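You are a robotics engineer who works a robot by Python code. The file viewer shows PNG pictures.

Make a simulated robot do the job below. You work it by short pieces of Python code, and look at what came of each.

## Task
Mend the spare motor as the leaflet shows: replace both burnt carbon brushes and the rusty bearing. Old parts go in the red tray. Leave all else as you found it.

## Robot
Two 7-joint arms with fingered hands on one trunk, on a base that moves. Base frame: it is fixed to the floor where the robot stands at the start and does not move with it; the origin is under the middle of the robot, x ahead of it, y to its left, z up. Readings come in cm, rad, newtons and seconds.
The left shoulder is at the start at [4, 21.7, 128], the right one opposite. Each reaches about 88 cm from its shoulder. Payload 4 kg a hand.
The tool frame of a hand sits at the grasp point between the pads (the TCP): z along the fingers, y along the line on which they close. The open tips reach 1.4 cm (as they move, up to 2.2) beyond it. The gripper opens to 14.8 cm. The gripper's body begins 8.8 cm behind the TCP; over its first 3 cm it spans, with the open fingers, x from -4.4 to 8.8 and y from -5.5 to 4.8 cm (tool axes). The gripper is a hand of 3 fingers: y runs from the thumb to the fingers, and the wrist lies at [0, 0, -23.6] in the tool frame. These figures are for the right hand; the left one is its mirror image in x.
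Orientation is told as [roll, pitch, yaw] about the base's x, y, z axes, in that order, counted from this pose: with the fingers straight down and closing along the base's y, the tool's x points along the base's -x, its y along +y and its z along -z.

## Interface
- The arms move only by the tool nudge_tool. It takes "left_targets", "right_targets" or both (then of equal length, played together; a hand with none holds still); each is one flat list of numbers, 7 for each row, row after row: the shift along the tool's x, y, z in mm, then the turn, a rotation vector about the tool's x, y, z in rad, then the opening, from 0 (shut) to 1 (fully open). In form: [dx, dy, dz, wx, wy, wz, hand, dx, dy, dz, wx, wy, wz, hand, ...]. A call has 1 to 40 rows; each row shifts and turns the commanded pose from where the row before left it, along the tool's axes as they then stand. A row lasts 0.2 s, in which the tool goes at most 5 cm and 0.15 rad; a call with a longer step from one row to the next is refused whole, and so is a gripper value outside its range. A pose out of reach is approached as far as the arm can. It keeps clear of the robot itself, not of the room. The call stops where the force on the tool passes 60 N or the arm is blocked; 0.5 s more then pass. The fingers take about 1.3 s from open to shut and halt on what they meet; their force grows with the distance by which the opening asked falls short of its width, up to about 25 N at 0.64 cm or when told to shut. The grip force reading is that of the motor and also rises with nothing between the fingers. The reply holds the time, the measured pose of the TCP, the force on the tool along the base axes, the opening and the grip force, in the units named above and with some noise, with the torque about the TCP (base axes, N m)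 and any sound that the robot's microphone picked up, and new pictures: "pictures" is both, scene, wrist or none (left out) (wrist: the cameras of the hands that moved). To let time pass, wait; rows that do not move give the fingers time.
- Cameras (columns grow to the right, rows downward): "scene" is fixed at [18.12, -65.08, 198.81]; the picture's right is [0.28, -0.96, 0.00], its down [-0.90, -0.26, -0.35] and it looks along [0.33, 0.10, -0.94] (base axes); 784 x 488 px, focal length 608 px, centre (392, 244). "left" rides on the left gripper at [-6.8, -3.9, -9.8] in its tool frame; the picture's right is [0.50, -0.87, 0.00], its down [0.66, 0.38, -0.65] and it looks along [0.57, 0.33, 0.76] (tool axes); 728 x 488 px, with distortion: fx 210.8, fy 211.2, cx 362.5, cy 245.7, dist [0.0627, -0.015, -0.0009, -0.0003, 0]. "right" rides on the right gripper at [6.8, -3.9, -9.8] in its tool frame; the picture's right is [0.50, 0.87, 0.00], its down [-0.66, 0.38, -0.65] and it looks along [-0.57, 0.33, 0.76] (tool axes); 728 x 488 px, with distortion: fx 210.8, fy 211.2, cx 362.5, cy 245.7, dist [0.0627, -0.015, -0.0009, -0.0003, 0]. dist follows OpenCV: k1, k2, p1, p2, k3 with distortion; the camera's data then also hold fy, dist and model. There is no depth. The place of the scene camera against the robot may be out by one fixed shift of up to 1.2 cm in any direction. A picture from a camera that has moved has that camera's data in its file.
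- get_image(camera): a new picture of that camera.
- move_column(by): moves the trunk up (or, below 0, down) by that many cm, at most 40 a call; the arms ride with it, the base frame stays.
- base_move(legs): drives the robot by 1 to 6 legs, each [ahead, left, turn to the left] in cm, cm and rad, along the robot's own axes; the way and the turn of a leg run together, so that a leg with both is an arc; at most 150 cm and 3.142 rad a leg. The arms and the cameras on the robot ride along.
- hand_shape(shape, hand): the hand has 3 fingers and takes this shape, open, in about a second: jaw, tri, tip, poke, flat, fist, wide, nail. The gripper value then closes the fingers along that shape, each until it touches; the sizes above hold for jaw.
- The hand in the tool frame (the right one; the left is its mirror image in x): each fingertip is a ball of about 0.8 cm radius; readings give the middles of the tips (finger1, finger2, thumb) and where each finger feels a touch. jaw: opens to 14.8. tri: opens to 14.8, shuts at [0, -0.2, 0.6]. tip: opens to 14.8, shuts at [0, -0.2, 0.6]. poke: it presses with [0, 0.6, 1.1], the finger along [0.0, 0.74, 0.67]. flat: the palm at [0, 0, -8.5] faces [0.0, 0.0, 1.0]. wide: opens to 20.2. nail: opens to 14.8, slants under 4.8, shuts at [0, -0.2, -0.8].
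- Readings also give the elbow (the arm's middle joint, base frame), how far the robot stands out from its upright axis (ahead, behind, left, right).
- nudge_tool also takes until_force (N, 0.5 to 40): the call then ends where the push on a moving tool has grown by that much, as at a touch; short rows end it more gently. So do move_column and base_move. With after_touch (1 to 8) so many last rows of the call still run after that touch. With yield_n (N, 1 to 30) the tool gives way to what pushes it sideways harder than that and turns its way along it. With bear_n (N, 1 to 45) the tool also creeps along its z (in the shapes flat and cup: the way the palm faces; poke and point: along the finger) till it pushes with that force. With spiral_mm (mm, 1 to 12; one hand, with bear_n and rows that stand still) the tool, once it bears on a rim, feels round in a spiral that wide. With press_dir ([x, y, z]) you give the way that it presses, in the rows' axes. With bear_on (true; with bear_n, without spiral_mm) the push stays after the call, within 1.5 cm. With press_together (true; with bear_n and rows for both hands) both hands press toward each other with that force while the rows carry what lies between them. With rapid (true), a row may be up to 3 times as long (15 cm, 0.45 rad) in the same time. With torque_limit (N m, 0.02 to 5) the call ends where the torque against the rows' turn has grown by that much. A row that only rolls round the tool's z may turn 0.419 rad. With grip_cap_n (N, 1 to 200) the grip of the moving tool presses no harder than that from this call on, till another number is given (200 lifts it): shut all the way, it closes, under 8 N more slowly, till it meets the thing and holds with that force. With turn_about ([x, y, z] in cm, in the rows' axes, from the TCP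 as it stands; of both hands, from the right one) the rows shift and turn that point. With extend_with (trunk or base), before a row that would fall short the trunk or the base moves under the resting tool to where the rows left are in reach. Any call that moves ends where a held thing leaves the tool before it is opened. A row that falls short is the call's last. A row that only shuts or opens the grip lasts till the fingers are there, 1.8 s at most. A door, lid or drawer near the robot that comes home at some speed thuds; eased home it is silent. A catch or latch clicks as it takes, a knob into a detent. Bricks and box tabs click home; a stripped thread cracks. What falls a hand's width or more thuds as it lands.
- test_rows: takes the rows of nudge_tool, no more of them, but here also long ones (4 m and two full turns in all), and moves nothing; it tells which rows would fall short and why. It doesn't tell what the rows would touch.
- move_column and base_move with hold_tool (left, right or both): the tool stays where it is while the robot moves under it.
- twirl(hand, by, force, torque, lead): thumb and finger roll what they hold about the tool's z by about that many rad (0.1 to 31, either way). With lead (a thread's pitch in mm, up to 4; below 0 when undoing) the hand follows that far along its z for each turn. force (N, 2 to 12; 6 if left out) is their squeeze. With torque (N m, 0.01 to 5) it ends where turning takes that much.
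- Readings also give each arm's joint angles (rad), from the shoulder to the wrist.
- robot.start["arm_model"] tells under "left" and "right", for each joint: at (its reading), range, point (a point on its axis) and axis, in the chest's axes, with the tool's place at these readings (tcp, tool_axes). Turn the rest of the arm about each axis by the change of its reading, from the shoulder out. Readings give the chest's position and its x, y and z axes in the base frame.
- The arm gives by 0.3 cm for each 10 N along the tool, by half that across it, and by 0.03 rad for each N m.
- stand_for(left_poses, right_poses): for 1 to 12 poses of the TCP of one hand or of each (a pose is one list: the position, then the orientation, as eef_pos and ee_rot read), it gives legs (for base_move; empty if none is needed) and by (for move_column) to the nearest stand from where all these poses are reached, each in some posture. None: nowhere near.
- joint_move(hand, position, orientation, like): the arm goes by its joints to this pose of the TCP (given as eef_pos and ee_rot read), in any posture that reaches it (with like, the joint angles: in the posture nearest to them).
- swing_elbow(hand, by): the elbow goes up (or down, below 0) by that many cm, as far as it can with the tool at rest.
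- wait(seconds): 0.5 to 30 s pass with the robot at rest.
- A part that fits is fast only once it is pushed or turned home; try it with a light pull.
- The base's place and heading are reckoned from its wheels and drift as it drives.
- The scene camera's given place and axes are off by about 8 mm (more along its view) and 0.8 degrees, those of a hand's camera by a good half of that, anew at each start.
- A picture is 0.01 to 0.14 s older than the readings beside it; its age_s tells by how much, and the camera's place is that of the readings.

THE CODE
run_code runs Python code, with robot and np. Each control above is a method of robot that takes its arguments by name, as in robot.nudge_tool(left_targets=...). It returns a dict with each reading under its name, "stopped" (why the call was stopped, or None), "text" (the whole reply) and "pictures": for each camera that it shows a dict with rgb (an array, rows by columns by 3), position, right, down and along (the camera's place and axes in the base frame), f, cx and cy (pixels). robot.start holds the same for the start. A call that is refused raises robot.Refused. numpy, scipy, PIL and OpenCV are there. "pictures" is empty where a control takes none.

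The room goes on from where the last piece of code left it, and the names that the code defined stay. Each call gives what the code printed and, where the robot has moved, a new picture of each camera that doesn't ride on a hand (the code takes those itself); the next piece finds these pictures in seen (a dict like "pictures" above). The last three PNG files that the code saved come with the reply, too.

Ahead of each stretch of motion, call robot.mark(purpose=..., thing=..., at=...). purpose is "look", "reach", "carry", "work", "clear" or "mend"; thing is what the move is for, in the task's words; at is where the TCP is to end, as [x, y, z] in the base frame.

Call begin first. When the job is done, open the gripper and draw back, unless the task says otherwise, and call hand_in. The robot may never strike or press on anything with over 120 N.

Request:
begin()

```text
The code runs in /workdir/runs/start0.
time_s: 0.0
left_eef_pos: [44.55, -8.01, 117.11]
left_ee_rot: [0.001, 0.002, 0.002]
left_contact_force: [0.0, -0.3, -0.7]
left_moment: [0.04, 0.02, 0.0]
left_gripper_width: 14.8
left_grasp_force: 0.1
left_shape: jaw
left_fingertips: [[-7.14, 4.1, 0.64], [7.08, 4.02, 0.61], [0.0, -8.2, 0.64]]
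left_joint angles: [1.791, 0.019, -1.443, 1.506, -2.087, 2.117, -0.78]
left_elbow: [39.7, 19.2, 136.46]
right_eef_pos: [32.91, -40.6, 126.68]
right_ee_rot: [0.002, -0.002, -0.002]
right_contact_force: [0.4, 0.0, -0.1]
right_moment: [0.01, -0.02, 0.05]
right_gripper_width: 14.81
right_grasp_force: 0.1
right_shape: jaw
right_fingertips: [[7.1, 4.06, 0.61], [-7.08, 4.13, 0.55], [0.06, -8.19, 0.58]]
right_joint angles: [-0.155, 2.0, 0.592, 1.988, -1.766, 2.169, 1.445]
right_elbow: [8.97, -54.39, 144.2]
trunk travel left (down, up): [-45.0, 5.6]
robot x, y, heading: [0.36, -0.01, 0.001]
stands out: [54.0, 27.6, 27.6, 62.4]
chest position: [0.55, -0.28, 127.9]
chest axes: [[1.0, 0.0, -0.0038], [0.0, 1.0, 0.0022], [0.0038, -0.0022, 1.0]]
at 0 s; pictures: scene
```

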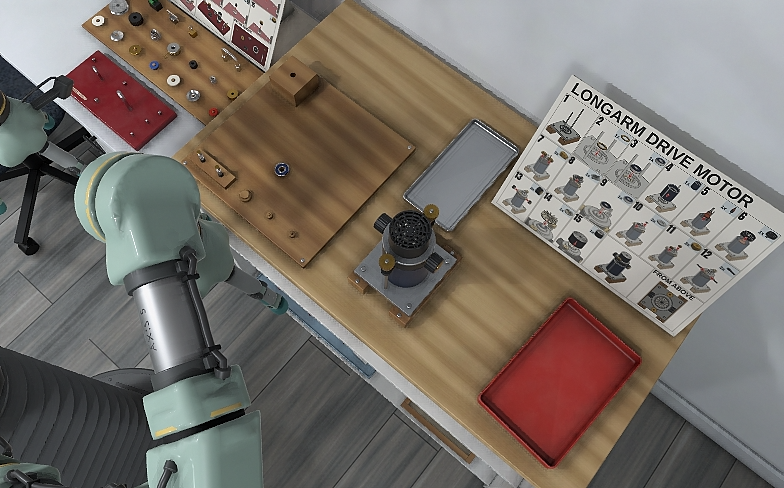

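```python
from PIL import Image
import cv2, json
print(robot.start.keys())
def save(name, rgb): Image.fromarray(rgb).save(name)
P={}
for c in ['scene','left','right']:
    r=robot.get_image(camera=c)
    p=r['pictures'][c]; P[c]=p
    print(c,{k:v for k,v in p.items() if k!='rgb'})
    save(c+'0.png',p['rgb'])
print(robot.start['arm_model'])
print(robot.start['text'])
```

```text
dict_keys(['stopped', 'text', 'time_s', 'left_eef_pos', 'left_ee_rot', 'left_contact_force', 'left_moment', 'left_gripper_width', 'left_grasp_force', 'left_shape', 'left_fingertips', 'left_joint angles', 'left_elbow', 'right_eef_pos', 'right_ee_rot', 'right_contact_force', 'right_moment', 'right_gripper_width', 'right_grasp_force', 'right_shape', 'right_fingertips', 'right_joint angles', 'right_elbow', 'trunk travel left (down, up)', 'robot x, y, heading', 'stands out', 'chest position', 'chest axes', 'pictures', 'arm_model'])
scene {'position': array([ 18.12, -65.08, 198.81]), 'right': array([ 0.2781, -0.9606,  0.    ]), 'down': array([-0.9014, -0.2609, -0.3456]), 'along': array([ 0.332 ,  0.0961, -0.9384]), 'f': 608.2, 'cx': 392.0, 'cy': 244.0, 'age_s': 0.03}
left {'position': array([ 51.32, -11.95, 126.8 ]), 'right': array([-0.4972, -0.8676,  0.0019]), 'down': array([-0.6556,  0.3771,  0.6542]), 'along': array([-0.5683,  0.324 , -0.7564]), 'f': 210.8, 'cx': 362.5, 'cy': 245.7, 'fy': 211.2, 'dist': array([ 0.0627, -0.015 , -0.0009, -0.0003,  0.    ]), 'model': 'radial', 'age_s': 0.042}
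right {'position': array([ 26.13, -44.32, 136.58]), 'right': array([-4.972e-01,  8.677e-01,  4.000e-04]), 'down': array([0.6559, 0.3756, 0.6547]), 'along': array([ 0.5679,  0.3258, -0.7558]), 'f': 210.8, 'cx': 362.5, 'cy': 245.7, 'fy': 211.2, 'dist': array([ 0.0627, -0.015 , -0.0009, -0.0003,  0.    ]), 'model': 'radial', 'age_s': 0.025}
{'left': {'at': [1.79001, 0.0199, -1.44374, 1.5057, -2.08741, 2.11708, -0.78069], 'range': [[-1.15192, 2.96706], [-0.40143, 2.56563], [-2.56563, 2.56563], [0.03491, 2.51327], [-2.86234, 2.86234], [-2.86234, 2.86234], [-3.00197, 3.00197]], 'point': [[3.52, 14.93, 0.06], [3.52, 21.94, 0.05], [14.2, 22.16, 2.47], [39.11, 19.7, 8.51], [42.52, 11.18, 10.43], [43.55, -7.49, 13.16], [43.58, -7.51, 7.66]], 'axis': [[0.0, -1.0, 0.0022], [-0.2211, 0.0022, 0.9753], [-0.9751, -0.0204, -0.221], [0.2218, -0.1289, -0.9665], [-0.0546, 0.988, -0.1443], [0.6109, 0.6131, 0.5009], [-0.0058, 0.0047, 1.0]], 'slides': [False, False, False, False, False, False, False], 'tcp': [43.69, -7.6, -10.41], 'tool_axes': [[-1.0, -0.0022, -0.0058], [-0.0021, 1.0, -0.0047], [0.0058, -0.0047, -1.0]]}, 'right': {'at': [-0.15499, 2.00032, 0.59167, 1.98723, -1.76662, 2.16875, 1.44513], 'range': [[-1.15192, 2.96706], [-0.40143, 2.56563], [-2.56563, 2.56563], [0.03491, 2.51327], [-2.86234, 2.86234], [-2.86234, 2.86234], [-3.00197, 3.00197]], 'point': [[3.52, -14.36, 0.13], [3.52, -21.37, 0.14], [4.21, -31.32, 4.68], [8.51, -53.84, 16.38], [16.84, -50.9, 19.54], [31.85, -39.93, 22.87], [31.89, -39.95, 17.37]], 'axis': [[0.0, -1.0, 0.0022], [-0.9886, 0.0003, 0.1506], [0.0627, -0.9083, 0.4137], [-0.4377, 0.3475, 0.8293], [0.7949, 0.5805, 0.1763], [0.1145, 0.8573, -0.502], [0.0078, -0.0031, -1.0]], 'slides': [False, False, False, False, False, False, False], 'tcp': [32.03, -40.0, -0.69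], 'tool_axes': [[-1.0, 0.0025, -0.0078], [0.0025, 1.0, -0.0031], [0.0078, -0.0031, -1.0]]}}
time_s: 0.0
left_eef_pos: [44.55, -8.01, 117.11]
left_ee_rot: [0.001, 0.002, 0.002]
left_contact_force: [0.0, -0.3, -0.7]
left_moment: [0.04, 0.02, 0.0]
left_gripper_width: 14.8
left_grasp_force: 0.1
left_shape: jaw
left_fingertips: [[-7.14, 4.1, 0.64], [7.08, 4.02, 0.61], [0.0, -8.2, 0.64]]
left_joint angles: [1.791, 0.019, -1.443, 1.506, -2.087, 2.117, -0.78]
left_elbow: [39.7, 19.2, 136.46]
right_eef_pos: [32.91, -40.6, 126.68]
right_ee_rot: [0.002, -0.002, -0.002]
right_contact_force: [0.4, 0.0, -0.1]
right_moment: [0.01, -0.02, 0.05]
right_gripper_width: 14.81
right_grasp_force: 0.1
right_shape: jaw
right_fingertips: [[7.1, 4.06, 0.61], [-7.08, 4.13, 0.55], [0.06, -8.19, 0.58]]
right_joint angles: [-0.155, 2.0, 0.592, 1.988, -1.766, 2.169, 1.445]
right_elbow: [8.97, -54.39, 144.2]
trunk travel left (down, up): [-45.0, 5.6]
robot x, y, heading: [0.36, -0.01, 0.001]
stands out: [54.0, 27.6, 27.6, 62.4]
chest position: [0.55, -0.28, 127.9]
chest axes: [[1.0, 0.0, -0.0038], [0.0, 1.0, 0.0022], [0.0038, -0.0022, 1.0]]
at 0 s; pictures: scene0.png, left0.png, right0.png
```

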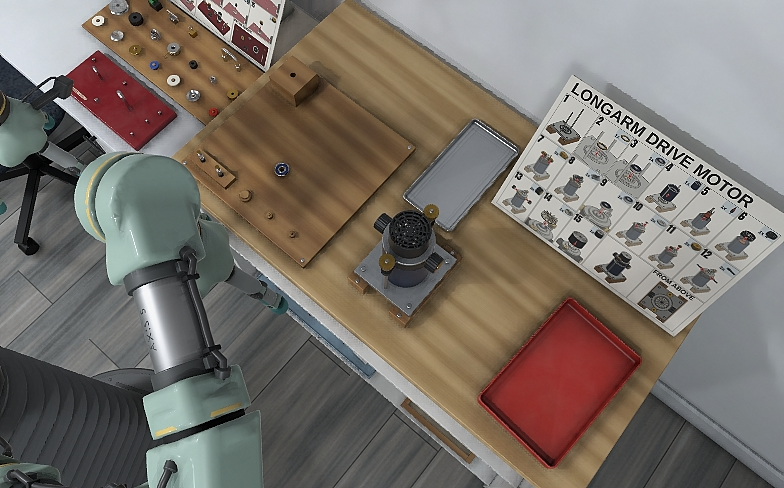

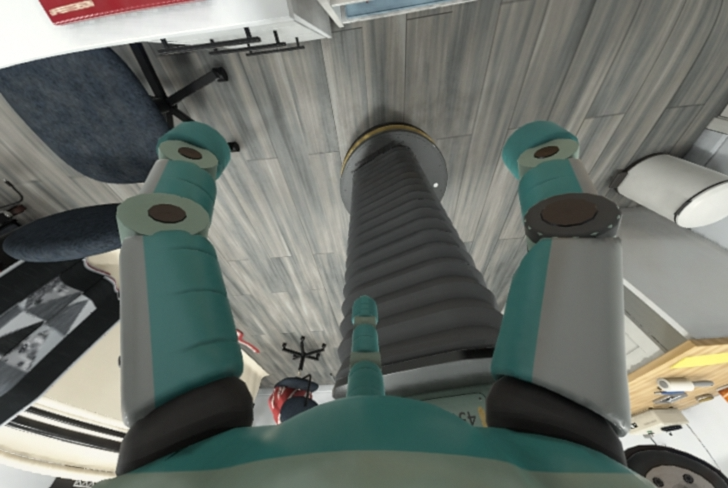

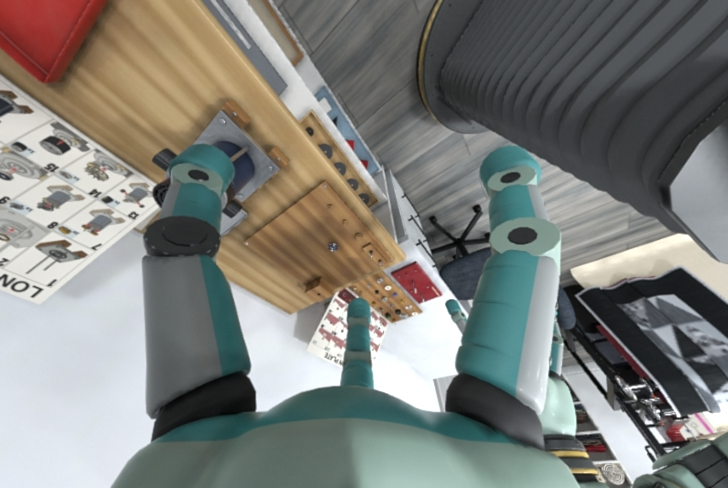

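```python
def avg(c,n=8):
    L=[robot.get_image(camera=c)['pictures'][c] for _ in range(n)]
    p=dict(L[-1]); p['rgb']=np.mean([l['rgb'].astype(float) for l in L],0).round().astype(np.uint8); return p
S=avg('scene',12)
def crop(p,box,s,name):
    im=Image.fromarray(p['rgb'] if isinstance(p,dict) else p).crop(box); im=im.resize((int(im.width*s),int(im.height*s)),Image.LANCZOS); im.save(name)
src=np.float32([[572,73],[790,228],[674,336],[491,203]])
M=cv2.getPerspectiveTransform(src,np.float32([[0,0],[1500,0],[1500,1000],[0,1000]]))
save('leaf.png',cv2.warpPerspective(S['rgb'],M,(1500,1000),flags=cv2.INTER_LANCZOS4))
crop(S,(335,180,485,340),7,'motor.png')
crop(S,(170,45,425,275),5,'board.png')
```

```text
at 0 s; pictures: leaf.png, motor.png, board.png
```

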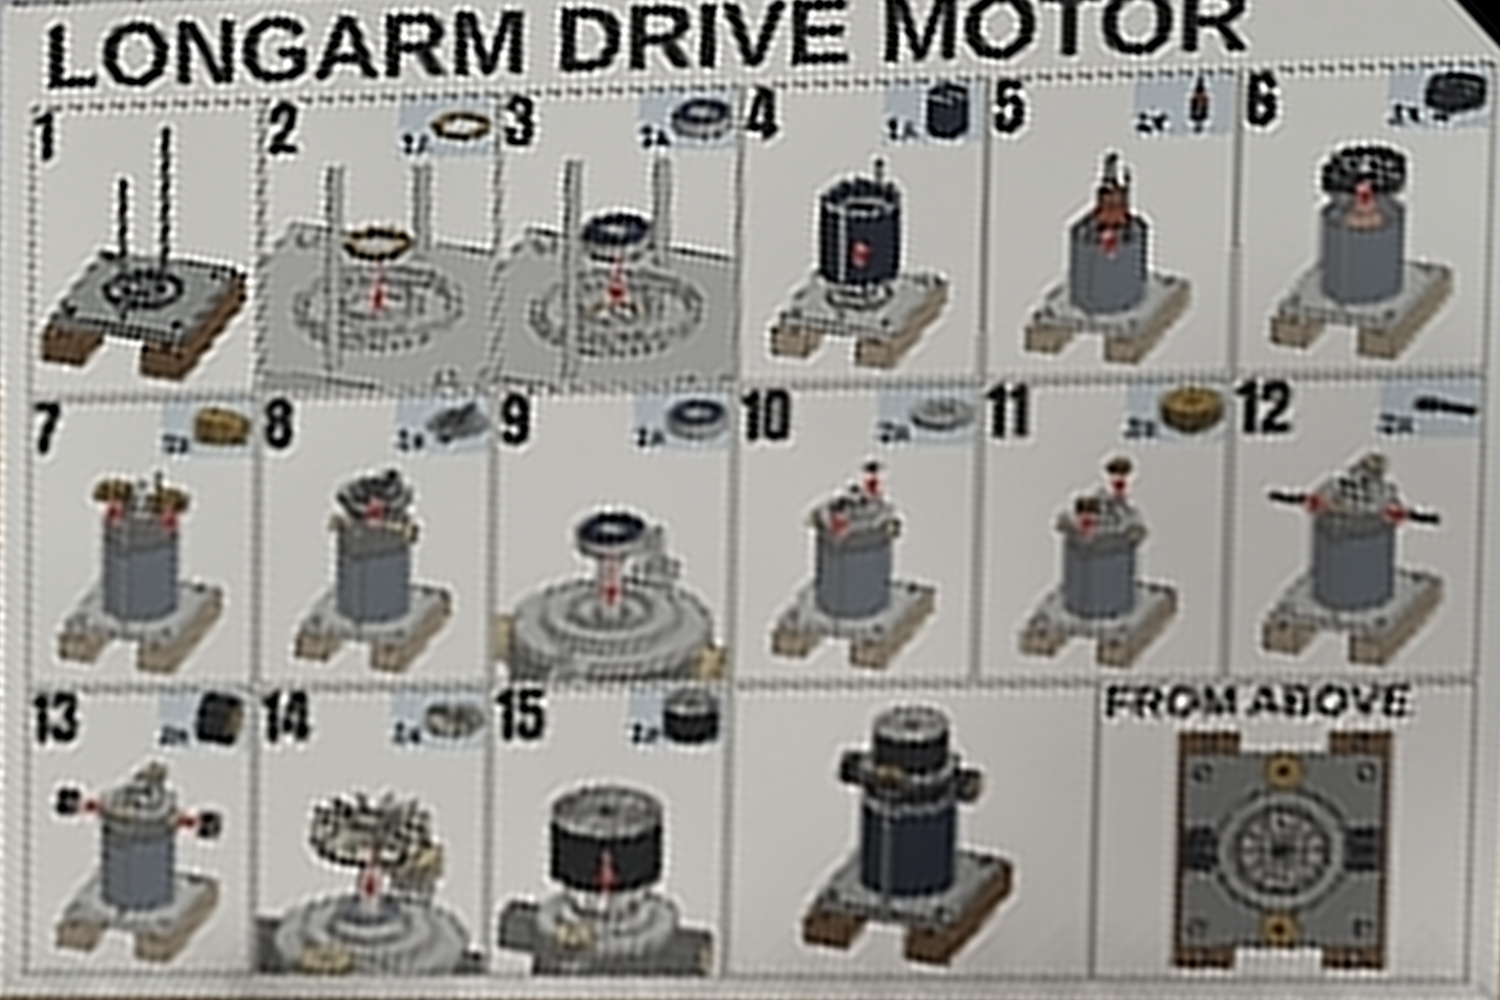

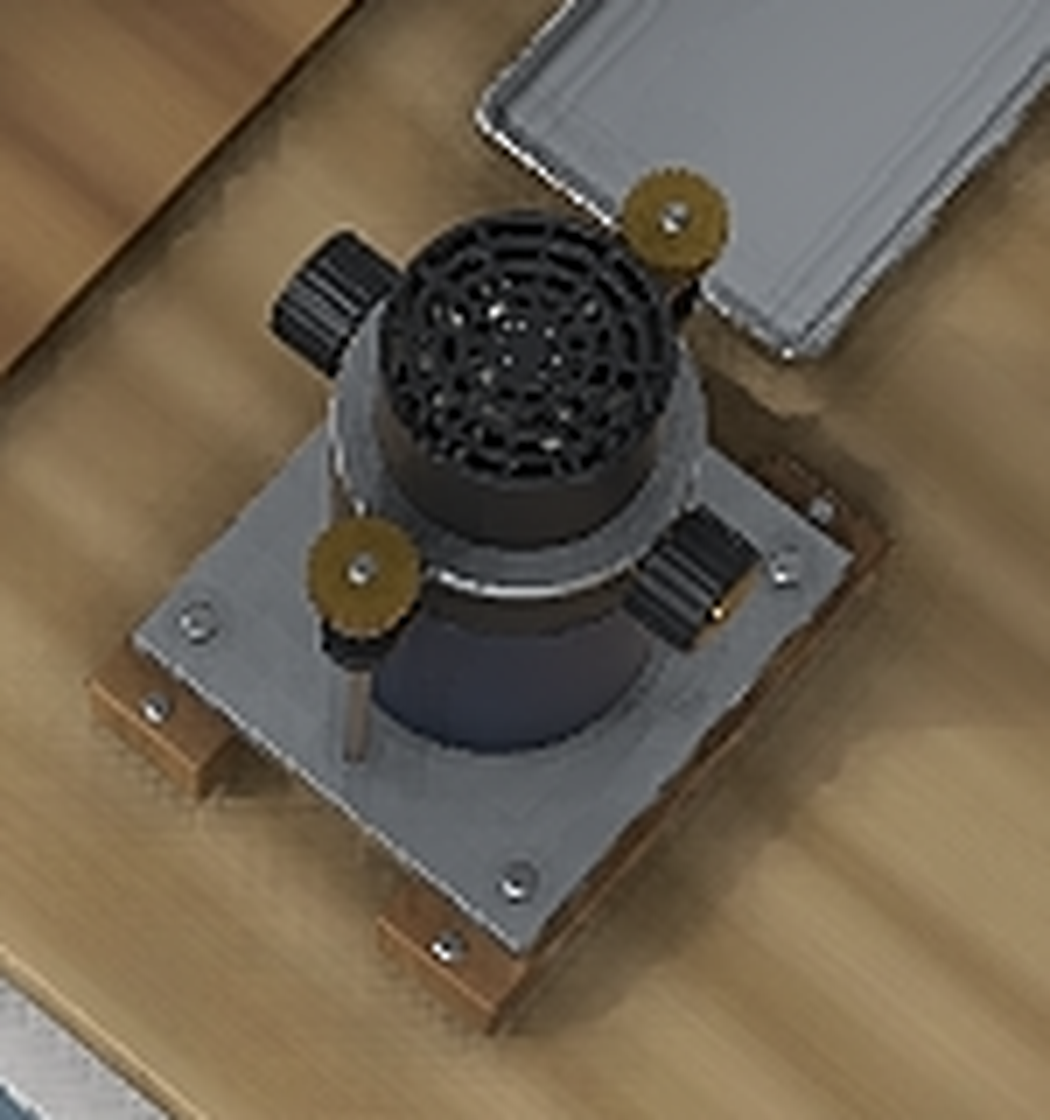

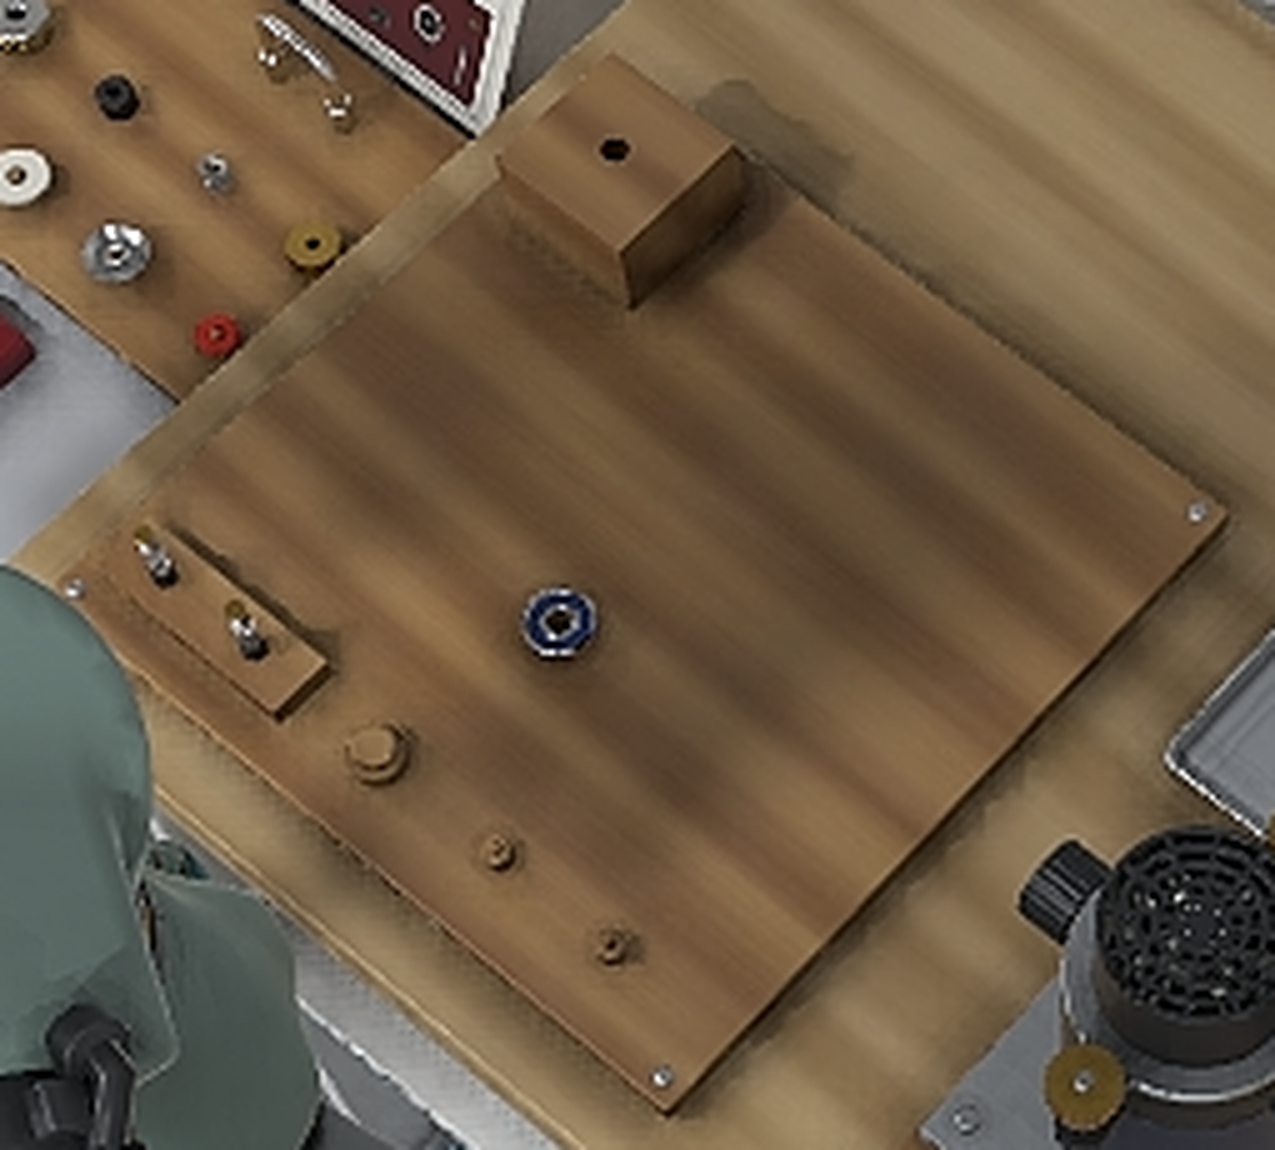

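```python
import time
from scipy.spatial.transform import Rotation as Rot
R0=avg('right',8)
crop(R0,(140,80,440,340),4.5,'r_zoom.png')
crop(R0,(0,70,180,310),5,'r_leaf.png')
crop(S,(485,60,784,345),5,'leaf2.png')
```

```text
at 0 s; pictures: r_zoom.png, r_leaf.png, leaf2.png
```

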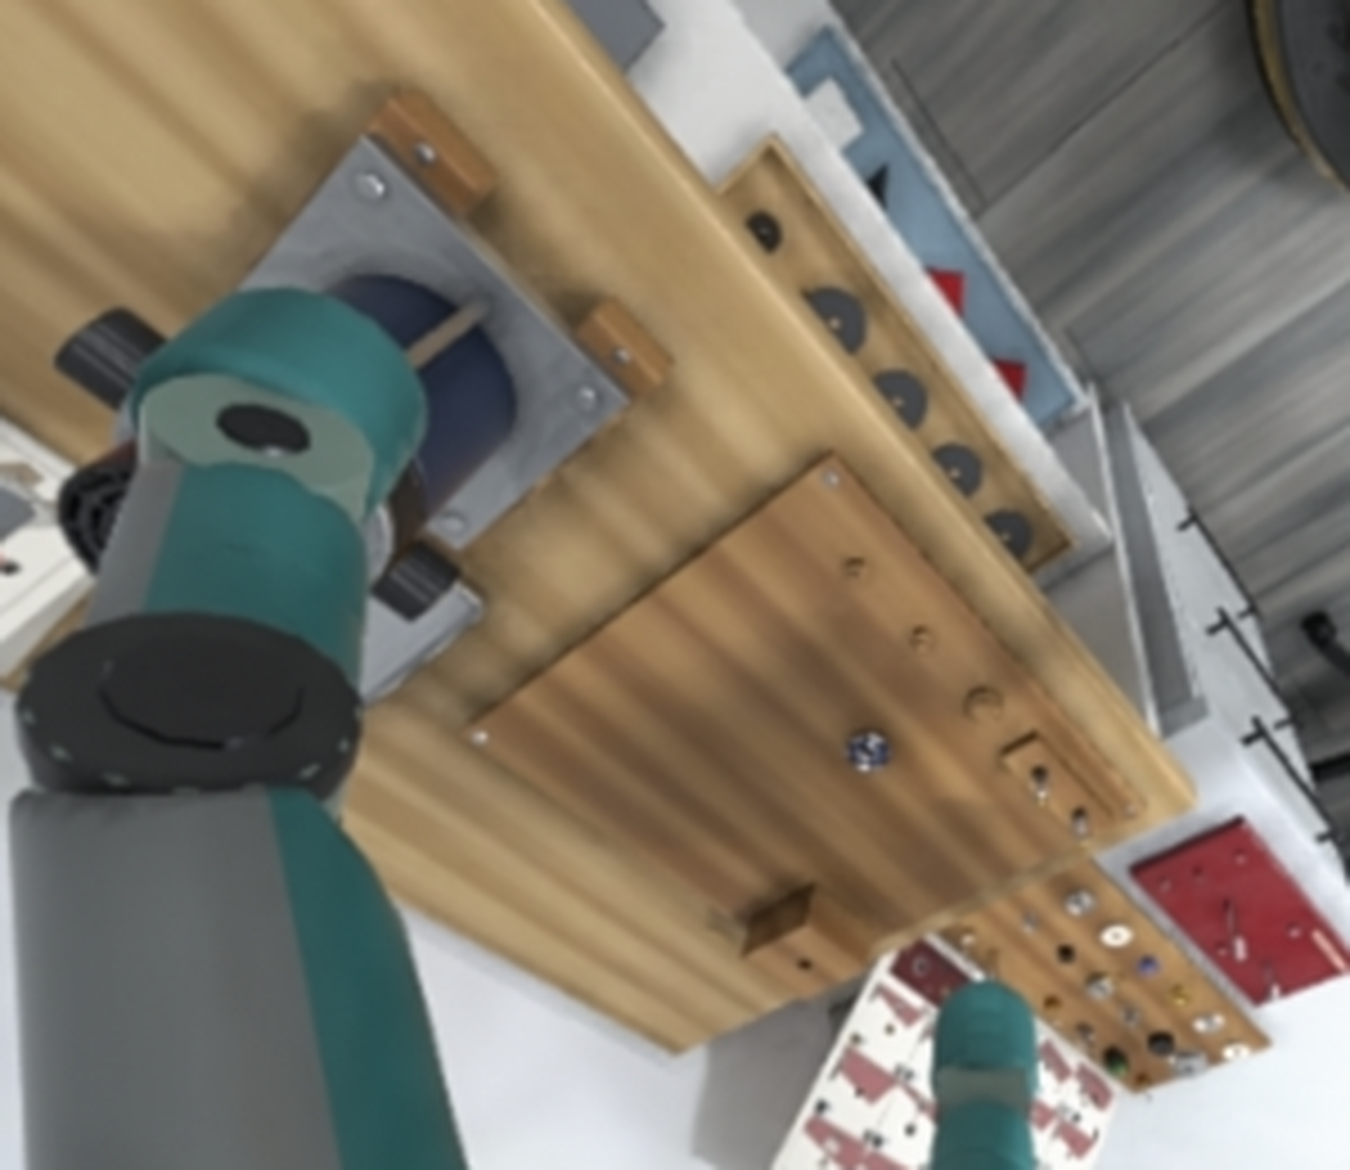

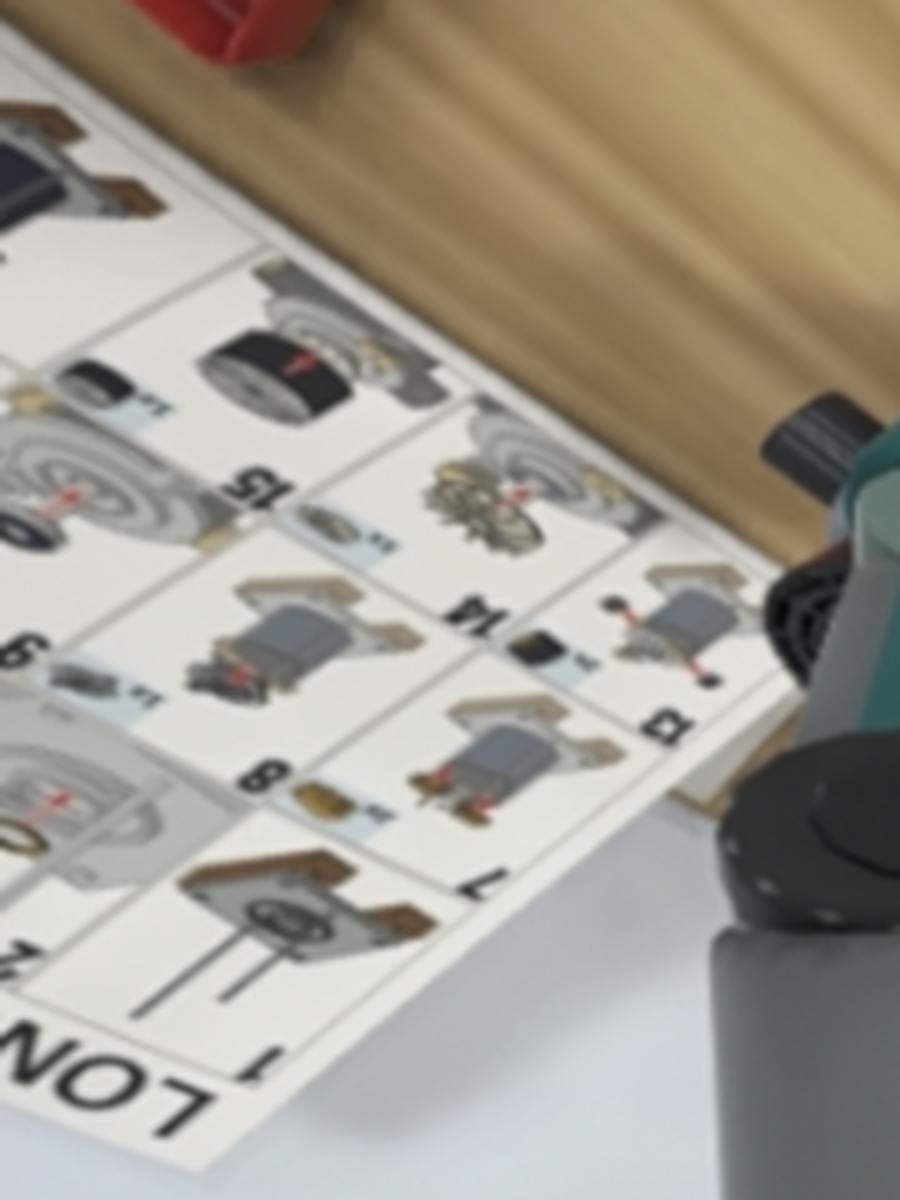

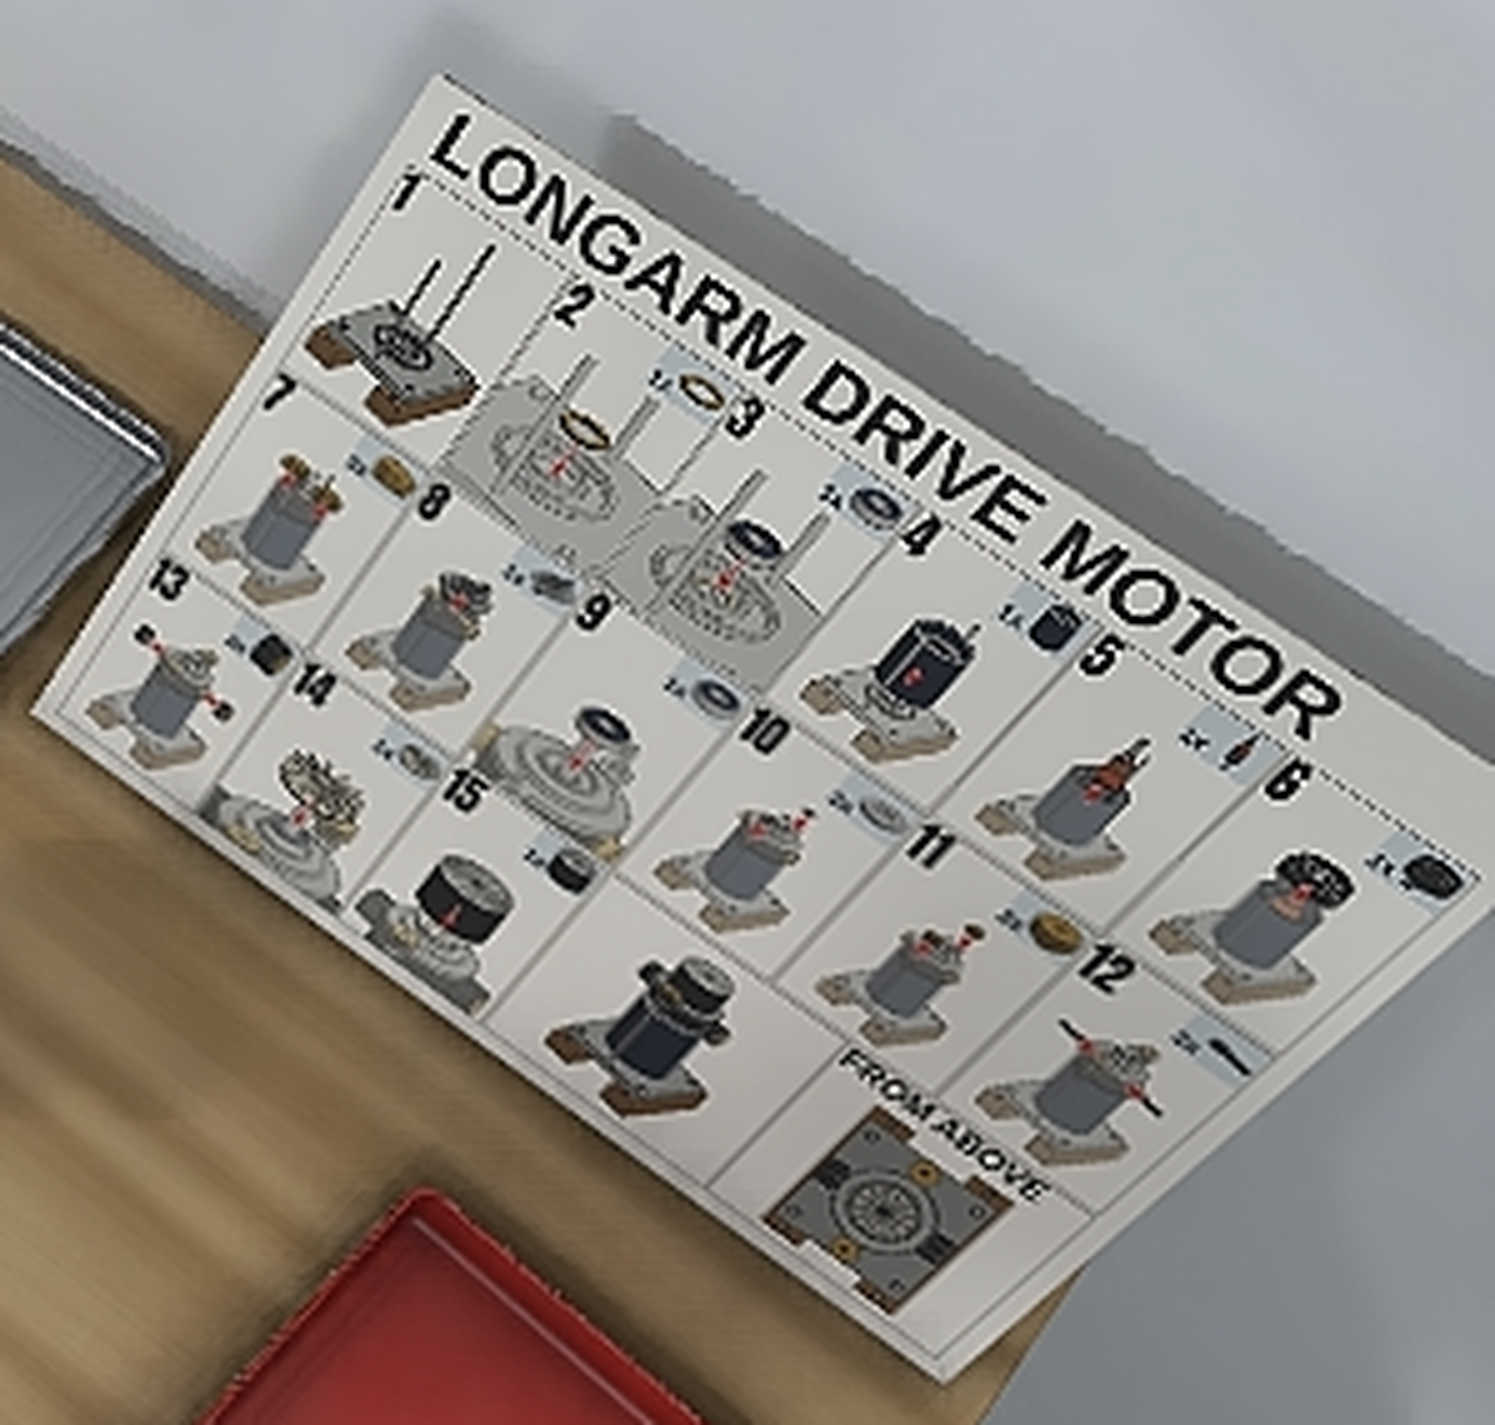

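```python
np.set_printoptions(precision=2,suppress=True,linewidth=160)
def ray(p,uv):
    u,v=uv
    if 'dist' in p:
        K=np.array([[p['f'],0,p['cx']],[0,p['fy'],p['cy']],[0,0,1]])
        x,y=cv2.undistortPointsIter(np.array([[[u,v]]],float),K,np.array(p['dist']),None,None,(3,50,1e-9))[0,0]
    else:
        x=(u-p['cx'])/p['f']; y=(v-p['cy'])/p['f']
    d=np.array(p['right'])*x+np.array(p['down'])*y+np.array(p['along']); return np.array(p['position'],float),d/np.linalg.norm(d)
def proj(p,X):
    X=np.atleast_2d(X)-np.array(p['position']); c=np.stack([X@p['right'],X@p['down'],X@p['along']],1)
    x=c[:,0]/c[:,2]; y=c[:,1]/c[:,2]
    if 'dist' in p:
        k1,k2,p1,p2,k3=p['dist']; r2=x*x+y*y; f=1+k1*r2+k2*r2**2+k3*r2**3
        x,y=x*f+2*p1*x*y+p2*(r2+2*x*x), y*f+p1*(r2+2*y*y)+2*p2*x*y
    return np.stack([x*p['f']+p['cx'],y*p.get('fy',p['f'])+p['cy']],1).squeeze()
def tri(*obs):
    A=np.zeros((3,3));b=np.zeros(3);rs=[]
    for p,uv in obs:
        o,d=ray(p,uv);Q=np.eye(3)-np.outer(d,d);A+=Q;b+=Q@o;rs.append((o,Q))
    X=np.linalg.solve(A,b); return X,[round(float(np.linalg.norm(Q@(X-o))),2) for o,Q in rs]
def onz(p,uv,z):
    o,d=ray(p,uv); return o+d*(z-o[2])/d[2]
def cz(box,s,uv): return (box[0]+uv[0]/s-0.5,box[1]+uv[1]/s-0.5)
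m=lambda *uv:cz((335,180),7,uv); b=lambda *uv:cz((170,45),5,uv); rz=lambda *uv:cz((140,80),4.5,uv)
pairs={'plate_scr_FR':(m(517,882),rz(371,185)),'plate_scr_FL':(m(197,621),rz(587,396)),'foot_R':(m(447,947),rz(425,153)),'foot_L':(m(154,708),rz(622,356)),
'board_FR':(b(662,1078),rz(831,478)),'board_BR':(b(1197,512),rz(480,737)),'board_FL':(b(74,589),rz(1130,808)),'bearing':(b(559,622),rz(868,750)),'hole':(b(614,150),rz(804,964)),'rodfoot':(m(355,760),rz(483,308))}
for k,(a,c) in pairs.items(): print(k,*tri((S,a),(R0,c)))
```

```text
plate_scr_FR [ 44.51 -60.38  95.89] [0.13, 0.13]
plate_scr_FL [ 47.79 -51.31  97.7 ] [0.41, 0.41]
foot_R [ 42.65 -59.11  95.22] [0.19, 0.19]
foot_L [ 45.68 -50.73  97.01] [0.22, 0.22]
board_FR [ 45.88 -41.18  98.45] [0.76, 0.76]
board_BR [ 76.33 -52.42  91.25] [1.02, 1.02]
board_FL [ 63.26 -10.01  87.48] [2.14, 2.14]
bearing [ 64.09 -30.89  92.77] [1.63, 1.63]
hole [ 84.68 -26.31  93.86] [1.77, 1.77]
rodfoot [ 45.96 -55.76  97.57] [0.16, 0.16]
at 0 s; pictures: none, as the robot has not moved
```

```python
from scipy.optimize import least_squares
def adj(p,d):
    q=dict(p);Rr=Rot.from_rotvec(d[3:6]).as_matrix()
    q['position']=np.array(p['position'])+d[:3]
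    for k in ['right','down','along']: q[k]=Rr@np.array(p[k])
    return q
keys=list(pairs)
def res(x):
    s=adj(S,x[:6]);r=adj(R0,x[6:12]);X=x[12:].reshape(-1,3);o=[]
    for k,Xi in zip(keys,X):
        o+=list((proj(s,Xi)-pairs[k][0])/0.4)+list((proj(r,Xi)-pairs[k][1])/0.4)
    o+=list(x[:3]/0.9)+list(x[3:6]/0.01)+list(x[6:9]/0.3)+list(x[9:12]/0.007)
    Z=dict(zip(keys,X[:,2]))
    o+=[(Z['plate_scr_FR']-Z['plate_scr_FL'])/.02,(Z['foot_R']-Z['foot_L'])/.02,(Z['board_FR']-Z['board_BR'])/.02,(Z['board_FR']-Z['board_FL'])/.02]
    return np.array(o)
x0=np.r_[np.zeros(12),np.concatenate([tri((S,pairs[k][0]),(R0,pairs[k][1]))[0] for k in keys])]
so=least_squares(res,x0);print(so.cost,so.x[:3],np.degrees(so.x[3:6]),so.x[6:9],np.degrees(so.x[9:12]))
for k,X in zip(keys,so.x[12:].reshape(-1,3)):print(k,X)
S1=adj(S,so.x[:6])
```

```text
18.156481294082926 [ 1.1  -0.88 -0.19] [-1.05 -0.39 -0.28] [-0.12  0.1   0.02] [ 0.32 -0.03  0.03]
plate_scr_FR [ 48.25 -63.13  87.79]
plate_scr_FL [ 52.85 -52.89  87.79]
foot_R [ 46.36 -61.79  86.35]
foot_L [ 50.62 -52.21  86.35]
board_FR [ 52.17 -40.42  84.61]
board_BR [ 82.58 -54.01  84.61]
board_FL [65.73 -9.95 84.61]
bearing [ 69.73 -30.03  85.23]
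hole [ 89.55 -26.18  89.65]
rodfoot [ 50.34 -57.95  88.59]
at 0 s; pictures: none, as the robot has not moved
```

```python
th=np.radians(-24.0)
BR=onz(S1,m(784,568),87.79);FL=onz(S1,m(197,621),87.79);FR=onz(S1,m(517,882),87.79)
C0=(BR+FL)/2;print(C0,BR)
Rb=Rot.from_euler('z',th).as_matrix()
def tb(X): return Rb.T@(np.array(X)-[C0[0],C0[1],0])
for n,uv,z in [('FR',m(517,882),87.79),('FL',m(197,621),87.79),('BR',m(784,568),87.79),('edge1',(175,160),83.5),('edge2',(556,487),83.5),('edge3',(335+0/7,180+965/7),83.5),('redA',(480,399),86),('redB',(551,467),86),('redC',(641,358),86),('redD',(570,298),86),
 ('stA',(403,197),85),('stB',(448,231),85),('stC',(519,148),85),('stD',(475,119),85),('leafBL',(491,203),83.7),('leafBR',(674,336),83.7),('brush1',b(165,575),85.8),('brush2',b(255,645),85.8),('peg1',b(376,752),85.5),('peg2',b(498,852),85.5),('peg3',b(611,946),85.5),('bearing',b(559,622),85.4),('hole',b(614,150),89.65),('bFR',b(662,1078),84.6),('bFL',b(74,589),84.6),('bBR',b(1197,512),84.6)]:
    print(n,tb(onz(S1,uv,z)))
def onaxis(p,uv,xy):
    o,d=ray(p,uv);t=((xy-o[:2])@d[:2])/(d[:2]@d[:2]);return o+t*d
print('cowl top',tb(onaxis(S1,m(527,345),C0[:2])))
for z in [98,99,100,101,102]:
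    print(z,'nutF',tb(onz(S1,m(363,572),z)),'nutB',tb(onz(S1,m(675,218),z)),'capL',tb(onz(S1,m(335,300),z-2)),'capR',tb(onz(S1,m(692,580),z-2)))
print('robot',tb([0,0,0]),'L',tb(robot.start['left_eef_pos']),'R',tb(robot.start['right_eef_pos']))
```

```text
[ 55.93 -60.32  87.79] [ 58.92 -67.85  87.79]
FR [-5.82 -5.67 87.79]
FL [-5.8   5.66 87.79]
BR [ 5.8  -5.66 87.79]
edge1 [-12.21  52.57  83.5 ]
edge2 [-13.5  -45.97  83.5 ]
edge3 [-15.86   4.15  83.5 ]
redA [-10.5  -26.38  86.  ]
redB [-11.76 -42.89  86.  ]
redC [ 14.77 -44.93  86.  ]
redD [ 15.8  -28.28  86.  ]
stA [11.81 10.03 85.  ]
stB [11.88 -1.65 85.  ]
stC [36.61 -1.49 85.  ]
stD [36.19  9.94 85.  ]
leafBL [23.08 -4.4  83.7 ]
leafBR [ 23.46 -48.1   83.7 ]
brush1 [-8.84 46.9  85.8 ]
brush2 [-8.71 41.77 85.8 ]
peg1 [-8.9  34.74 85.5 ]
peg2 [-8.89 27.91 85.5 ]
peg3 [-8.92 21.68 85.5 ]
bearing [ 0.24 33.21 85.4 ]
hole [16.83 44.86 89.65]
bFR [-11.53  16.65  84.6 ]
bFL [-11.51  50.01  84.6 ]
bBR [21.79 16.62 84.6 ]
cowl top [  0.06  -0.09 106.3 ]
98 nutF [-4.5   0.97 98.  ] nutB [ 8.06  1.03 98.  ] capL [ 1.29  6.76 96.  ] capR [ 1.28 -5.14 96.  ]
99 nutF [-4.76  0.76 99.  ] nutB [ 7.67  0.82 99.  ] capL [ 0.97  6.5  97.  ] capR [ 0.97 -5.29 97.  ]
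100 nutF [ -5.03   0.55 100.  ] nutB [  7.28   0.61 100.  ] capL [ 0.65  6.23 98.  ] capR [ 0.65 -5.43 98.  ]
101 nutF [ -5.29   0.35 101.  ] nutB [  6.89   0.4  101.  ] capL [ 0.33  5.97 99.  ] capR [ 0.33 -5.58 99.  ]
102 nutF [ -5.56   0.14 102.  ] nutB [  6.5    0.19 102.  ] capL [  0.02   5.71 100.  ] capR [  0.02  -5.72 100.  ]
robot [-75.63  32.36   0.  ] L [-31.67  43.16 117.11] R [-29.05   8.65 126.68]
at 0 s; pictures: none, as the robot has not moved
```

```python
AM=robot.start['arm_model']
def fk(h,q,full=False):
    a=AM[h];R=np.eye(3);t=np.zeros(3);pts=[];axs=[]
    for i in range(7):
        p=R@np.array(a['point'][i])+t;ax=R@np.array(a['axis'][i]);ax/=np.linalg.norm(ax)
        pts.append(p);axs.append(ax)
        Ri=Rot.from_rotvec(ax*(q[i]-a['at'][i])).as_matrix()
        R=Ri@R;t=Ri@(t-p)+p
    P_=R@np.array(a['tcp'])+t; T=R@np.array(a['tool_axes']).T
    return (P_,T,np.array(pts),np.array(axs)) if full else (P_,T)
def ik(h,P_,T,q0,w=0.0,it=150):
    rg=np.array(AM[h]['range']);q=np.array(q0,float)
    for k in range(it):
        p,t,pts,axs=fk(h,q,True)
        e=np.r_[(P_-p)/20,Rot.from_matrix(T@t.T).as_rotvec()]
        if np.linalg.norm(e)<1e-3 and (w==0 or k>60):break
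        J=np.vstack([np.cross(axs,p-pts).T/20,axs.T])
        Ji=J.T@np.linalg.inv(J@J.T+1e-3*np.eye(6))
        u=(q-rg.mean(1))/((rg[:,1]-rg[:,0])/2)
        dq=Ji@e-w*(np.eye(7)-Ji@J)@(u**5)
        dq*=min(1,0.3/max(1e-9,np.abs(dq).max()))
        q=np.clip(q+dq,rg[:,0]+.02,rg[:,1]-.02)
    return q,np.linalg.norm(e)
D0=np.diag([-1.,1,-1])
def rpy2R(r): return Rot.from_euler('xyz',r).as_matrix()@D0
def R2rpy(R): return Rot.from_matrix(R@D0.T).as_euler('xyz')
def frame(z,y):
    z=np.array(z,float);z/=np.linalg.norm(z);y=np.array(y,float);y=y-z*(y@z);y/=np.linalg.norm(y);return np.stack([np.cross(y,z),y,z],1)
for h in AM:
    p,t,pts,axs=fk(h,AM[h]['at'],True);print(h,np.linalg.norm(pts[3]-pts[1]),np.linalg.norm(pts[5]-pts[3]),np.linalg.norm(p-pts[5]))
rng=np.random.default_rng(0)
def sols(h,Pb,T,stand,n=12):
    rg=np.array(AM[h]['range']);out=[]
    for i in range(n):
        q,e=ik(h,np.array(Pb)-stand,T,AM[h]['at'] if i==0 else rng.uniform(rg[:,0],rg[:,1]),w=0.2,it=100)
        if e<0.01:
            mg=np.minimum(q-rg[:,0],rg[:,1]-q).min()
            if not any(np.abs(q-o[0]).max()<0.5 for o in out): out.append((q,mg,fk(h,q,True)[2][3]+stand))
    return out
stand=np.array([-50,8,122.])
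for nm,h,Pb,T in [('capR thumb down','right',[0,-6,100],frame([0,1,0],[0,0,1])),('capR thumb near','right',[0,-6,100],frame([0,1,0],[1,0,0])),('capR thumb up','right',[0,-6,100],frame([0,1,0],[0,0,-1])),('capR thumb far','right',[0,-6,100],frame([0,1,0],[-1,0,0])),
  ('capL thumb up','left',[0,6,100],frame([0,-1,0],[0,0,-1])),('capL thumb near','left',[0,6,100],frame([0,-1,0],[1,0,0])),('top R','right',[0,0,105],frame([0,0,-1],[0,1,0])),('top L','left',[0,0,105],frame([0,0,-1],[0,-1,0]))]:
    print(nm)
    for q,mg,el in sols(h,Pb,T,stand,8): print('   ',q,round(mg,2),el)
```

```text
left 36.650201909402895 27.939795990665356 23.570672455405255
right 36.646126671177676 27.934992393054277 23.56079158262727
capR thumb down
capR thumb near
    [ 1.4   0.84 -2.06  1.37 -2.4  -1.34 -0.33] 0.46 [-20.7  -38.77 116.35]
    [ 0.51  0.42 -0.09  1.37  2.62 -1.92  0.91] 0.24 [-27.38 -28.17  94.59]
capR thumb up
    [ 1.4   0.84 -2.07  1.36 -2.4  -1.34  1.24] 0.46 [-20.69 -38.76 116.36]
    [ 1.04  0.88 -1.43  1.37 -0.46  1.29 -2.3 ] 0.7 [-24.16 -39.66 109.74]
    [ 0.53  0.53 -0.26  1.37  2.69 -1.75  2.34] 0.18 [-27.64 -31.13  96.21]
    [ 0.6   0.66 -0.52  1.37 -1.25  1.56 -1.92] 1.06 [-27.45 -34.65  99.16]
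capR thumb far
    [ 0.51  0.34  0.04  1.37  2.59 -2.06 -2.11] 0.27 [-26.94 -25.73  93.71]
    [ 1.49  0.8  -2.24  1.36 -2.25 -1.39  2.73] 0.27 [-19.51 -37.87 118.18]
    [ 0.69  0.76 -0.76  1.36 -1.    1.44 -0.43] 1.15 [-26.83 -36.99 102.16]
capL thumb up
    [ 0.67  0.45 -0.73  1.5  -1.26  1.13 -1.65] 0.85 [-23.74  43.99  96.97]
    [ 1.43  0.56 -2.11  1.5  -2.25 -0.94  0.9 ] 0.46 [-14.64  47.1  116.1 ]
    [ 0.59  0.35 -0.53  1.5   2.36 -1.3   2.26] 0.5 [-24.94  40.94  94.51]
capL thumb near
    [ 0.49 -0.02  0.02  1.5   2.17 -1.94  1.05] 0.38 [-26.55  29.12  91.3 ]
    [ 0.7   0.48 -0.8   1.5   2.54 -1.08  0.48] 0.32 [-23.33  44.81  97.83]
    [ 1.43  0.56 -2.11  1.5  -2.25 -0.94 -0.67] 0.46 [-14.64  47.09 116.1 ]
top R
    [ 1.76  0.41 -1.66  1.64  2.35 -1.88  0.25] 0.51 [-12.37 -25.06 128.72]
    [ 1.81  0.4  -1.74  1.63 -1.91  1.79  2.22] 0.79 [-12.63 -24.86 130.22]
top L
    [ 1.8  -0.04 -1.73  1.26 -1.86  1.8   2.28] 0.36 [-10.97  25.64 130.02]
    [ 1.69 -0.03 -1.54  1.26  2.34 -2.    0.39] 0.37 [-10.33  25.88 126.53]
at 0 s; pictures: none, as the robot has not moved
```

```python
def bw(X): return Rb@np.array(X,float)+[C0[0],C0[1],0]   # bench -> base
def leg_to(xy,hd,cur):
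    d=Rot.from_euler('z',-cur[2]).as_matrix()[:2,:2]@(np.array(xy)-cur[:2]);t=hd-cur[2]
    V=np.eye(2) if abs(t)<1e-4 else np.array([[np.sin(t)/t,-(1-np.cos(t))/t],[(1-np.cos(t))/t,np.sin(t)/t]])
    return [float(v) for v in np.r_[np.linalg.solve(V,d),t]]
cur=np.array(robot.start['robot x, y, heading'])
lg=leg_to(bw([-49,8,0])[:2],th,cur);print(lg)
robot.mark(purpose='reach',thing='fan cowl of the spare motor',at=[float(v) for v in bw([-4.8,0,117])])
r=robot.base_move(legs=[lg]);print(r['text']);LAST=r
V={}
def shot(c,name,n=6):
    L=[robot.get_image(camera=c)['pictures'][c] for _ in range(n)]
    p=dict(L[-1]); p['rgb']=np.mean([l['rgb'].astype(float) for l in L],0).round().astype(np.uint8)
    for k in ['position','right','down','along']: p[k]=np.mean([l[k] for l in L],0)
    p['cam']=c;p['sd']=np.std([l['position'] for l in L],0);V[name]=p;return p
for c in ['left','right']:
    p=shot(c,c[0]+'1');print(p['sd']);crop(p,(0,0,728,488),2,c+'.png')
```

```text
[20.763052793543032, -29.65169306052617, -0.4198790204786391]
time_s: 2.9
left_eef_pos: [50.64, -59.54, 117.02]
left_ee_rot: [0.002, 0.004, -0.437]
left_contact_force: [-0.8, 0.3, -0.6]
left_moment: [-0.01, -0.02, -0.01]
left_gripper_width: 14.8
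left_grasp_force: 0.0
left_shape: jaw
left_fingertips: [[-7.14, 4.1, 0.64], [7.08, 4.02, 0.61], [0.0, -8.2, 0.64]]
left_joint angles: [1.791, 0.017, -1.445, 1.503, -2.086, 2.117, -0.784]
left_elbow: [57.59, -32.39, 136.34]
right_eef_pos: [26.44, -84.0, 126.67]
right_ee_rot: [0.005, 0.001, -0.439]
right_contact_force: [0.2, 0.7, 0.4]
right_moment: [0.01, -0.01, 0.0]
right_gripper_width: 14.81
right_grasp_force: 0.0
right_shape: jaw
right_fingertips: [[7.1, 4.06, 0.61], [-7.08, 4.13, 0.55], [0.06, -8.19, 0.58]]
right_joint angles: [-0.157, 2.0, 0.59, 1.983, -1.766, 2.168, 1.442]
right_elbow: [-0.86, -85.97, 144.19]
trunk travel left (down, up): [-45.0, 5.6]
robot x, y, heading: [13.69, -32.76, -0.438]
stands out: [54.1, 27.6, 27.6, 62.6]
chest position: [14.0, -33.66, 127.93]
chest axes: [[0.9059, -0.4235, -0.0045], [0.4235, 0.9059, 0.0037], [0.0025, -0.0053, 1.0]]
[0. 0. 0.]
[0. 0. 0.]
at 3 s; pictures: scene, left.png, right.png
```

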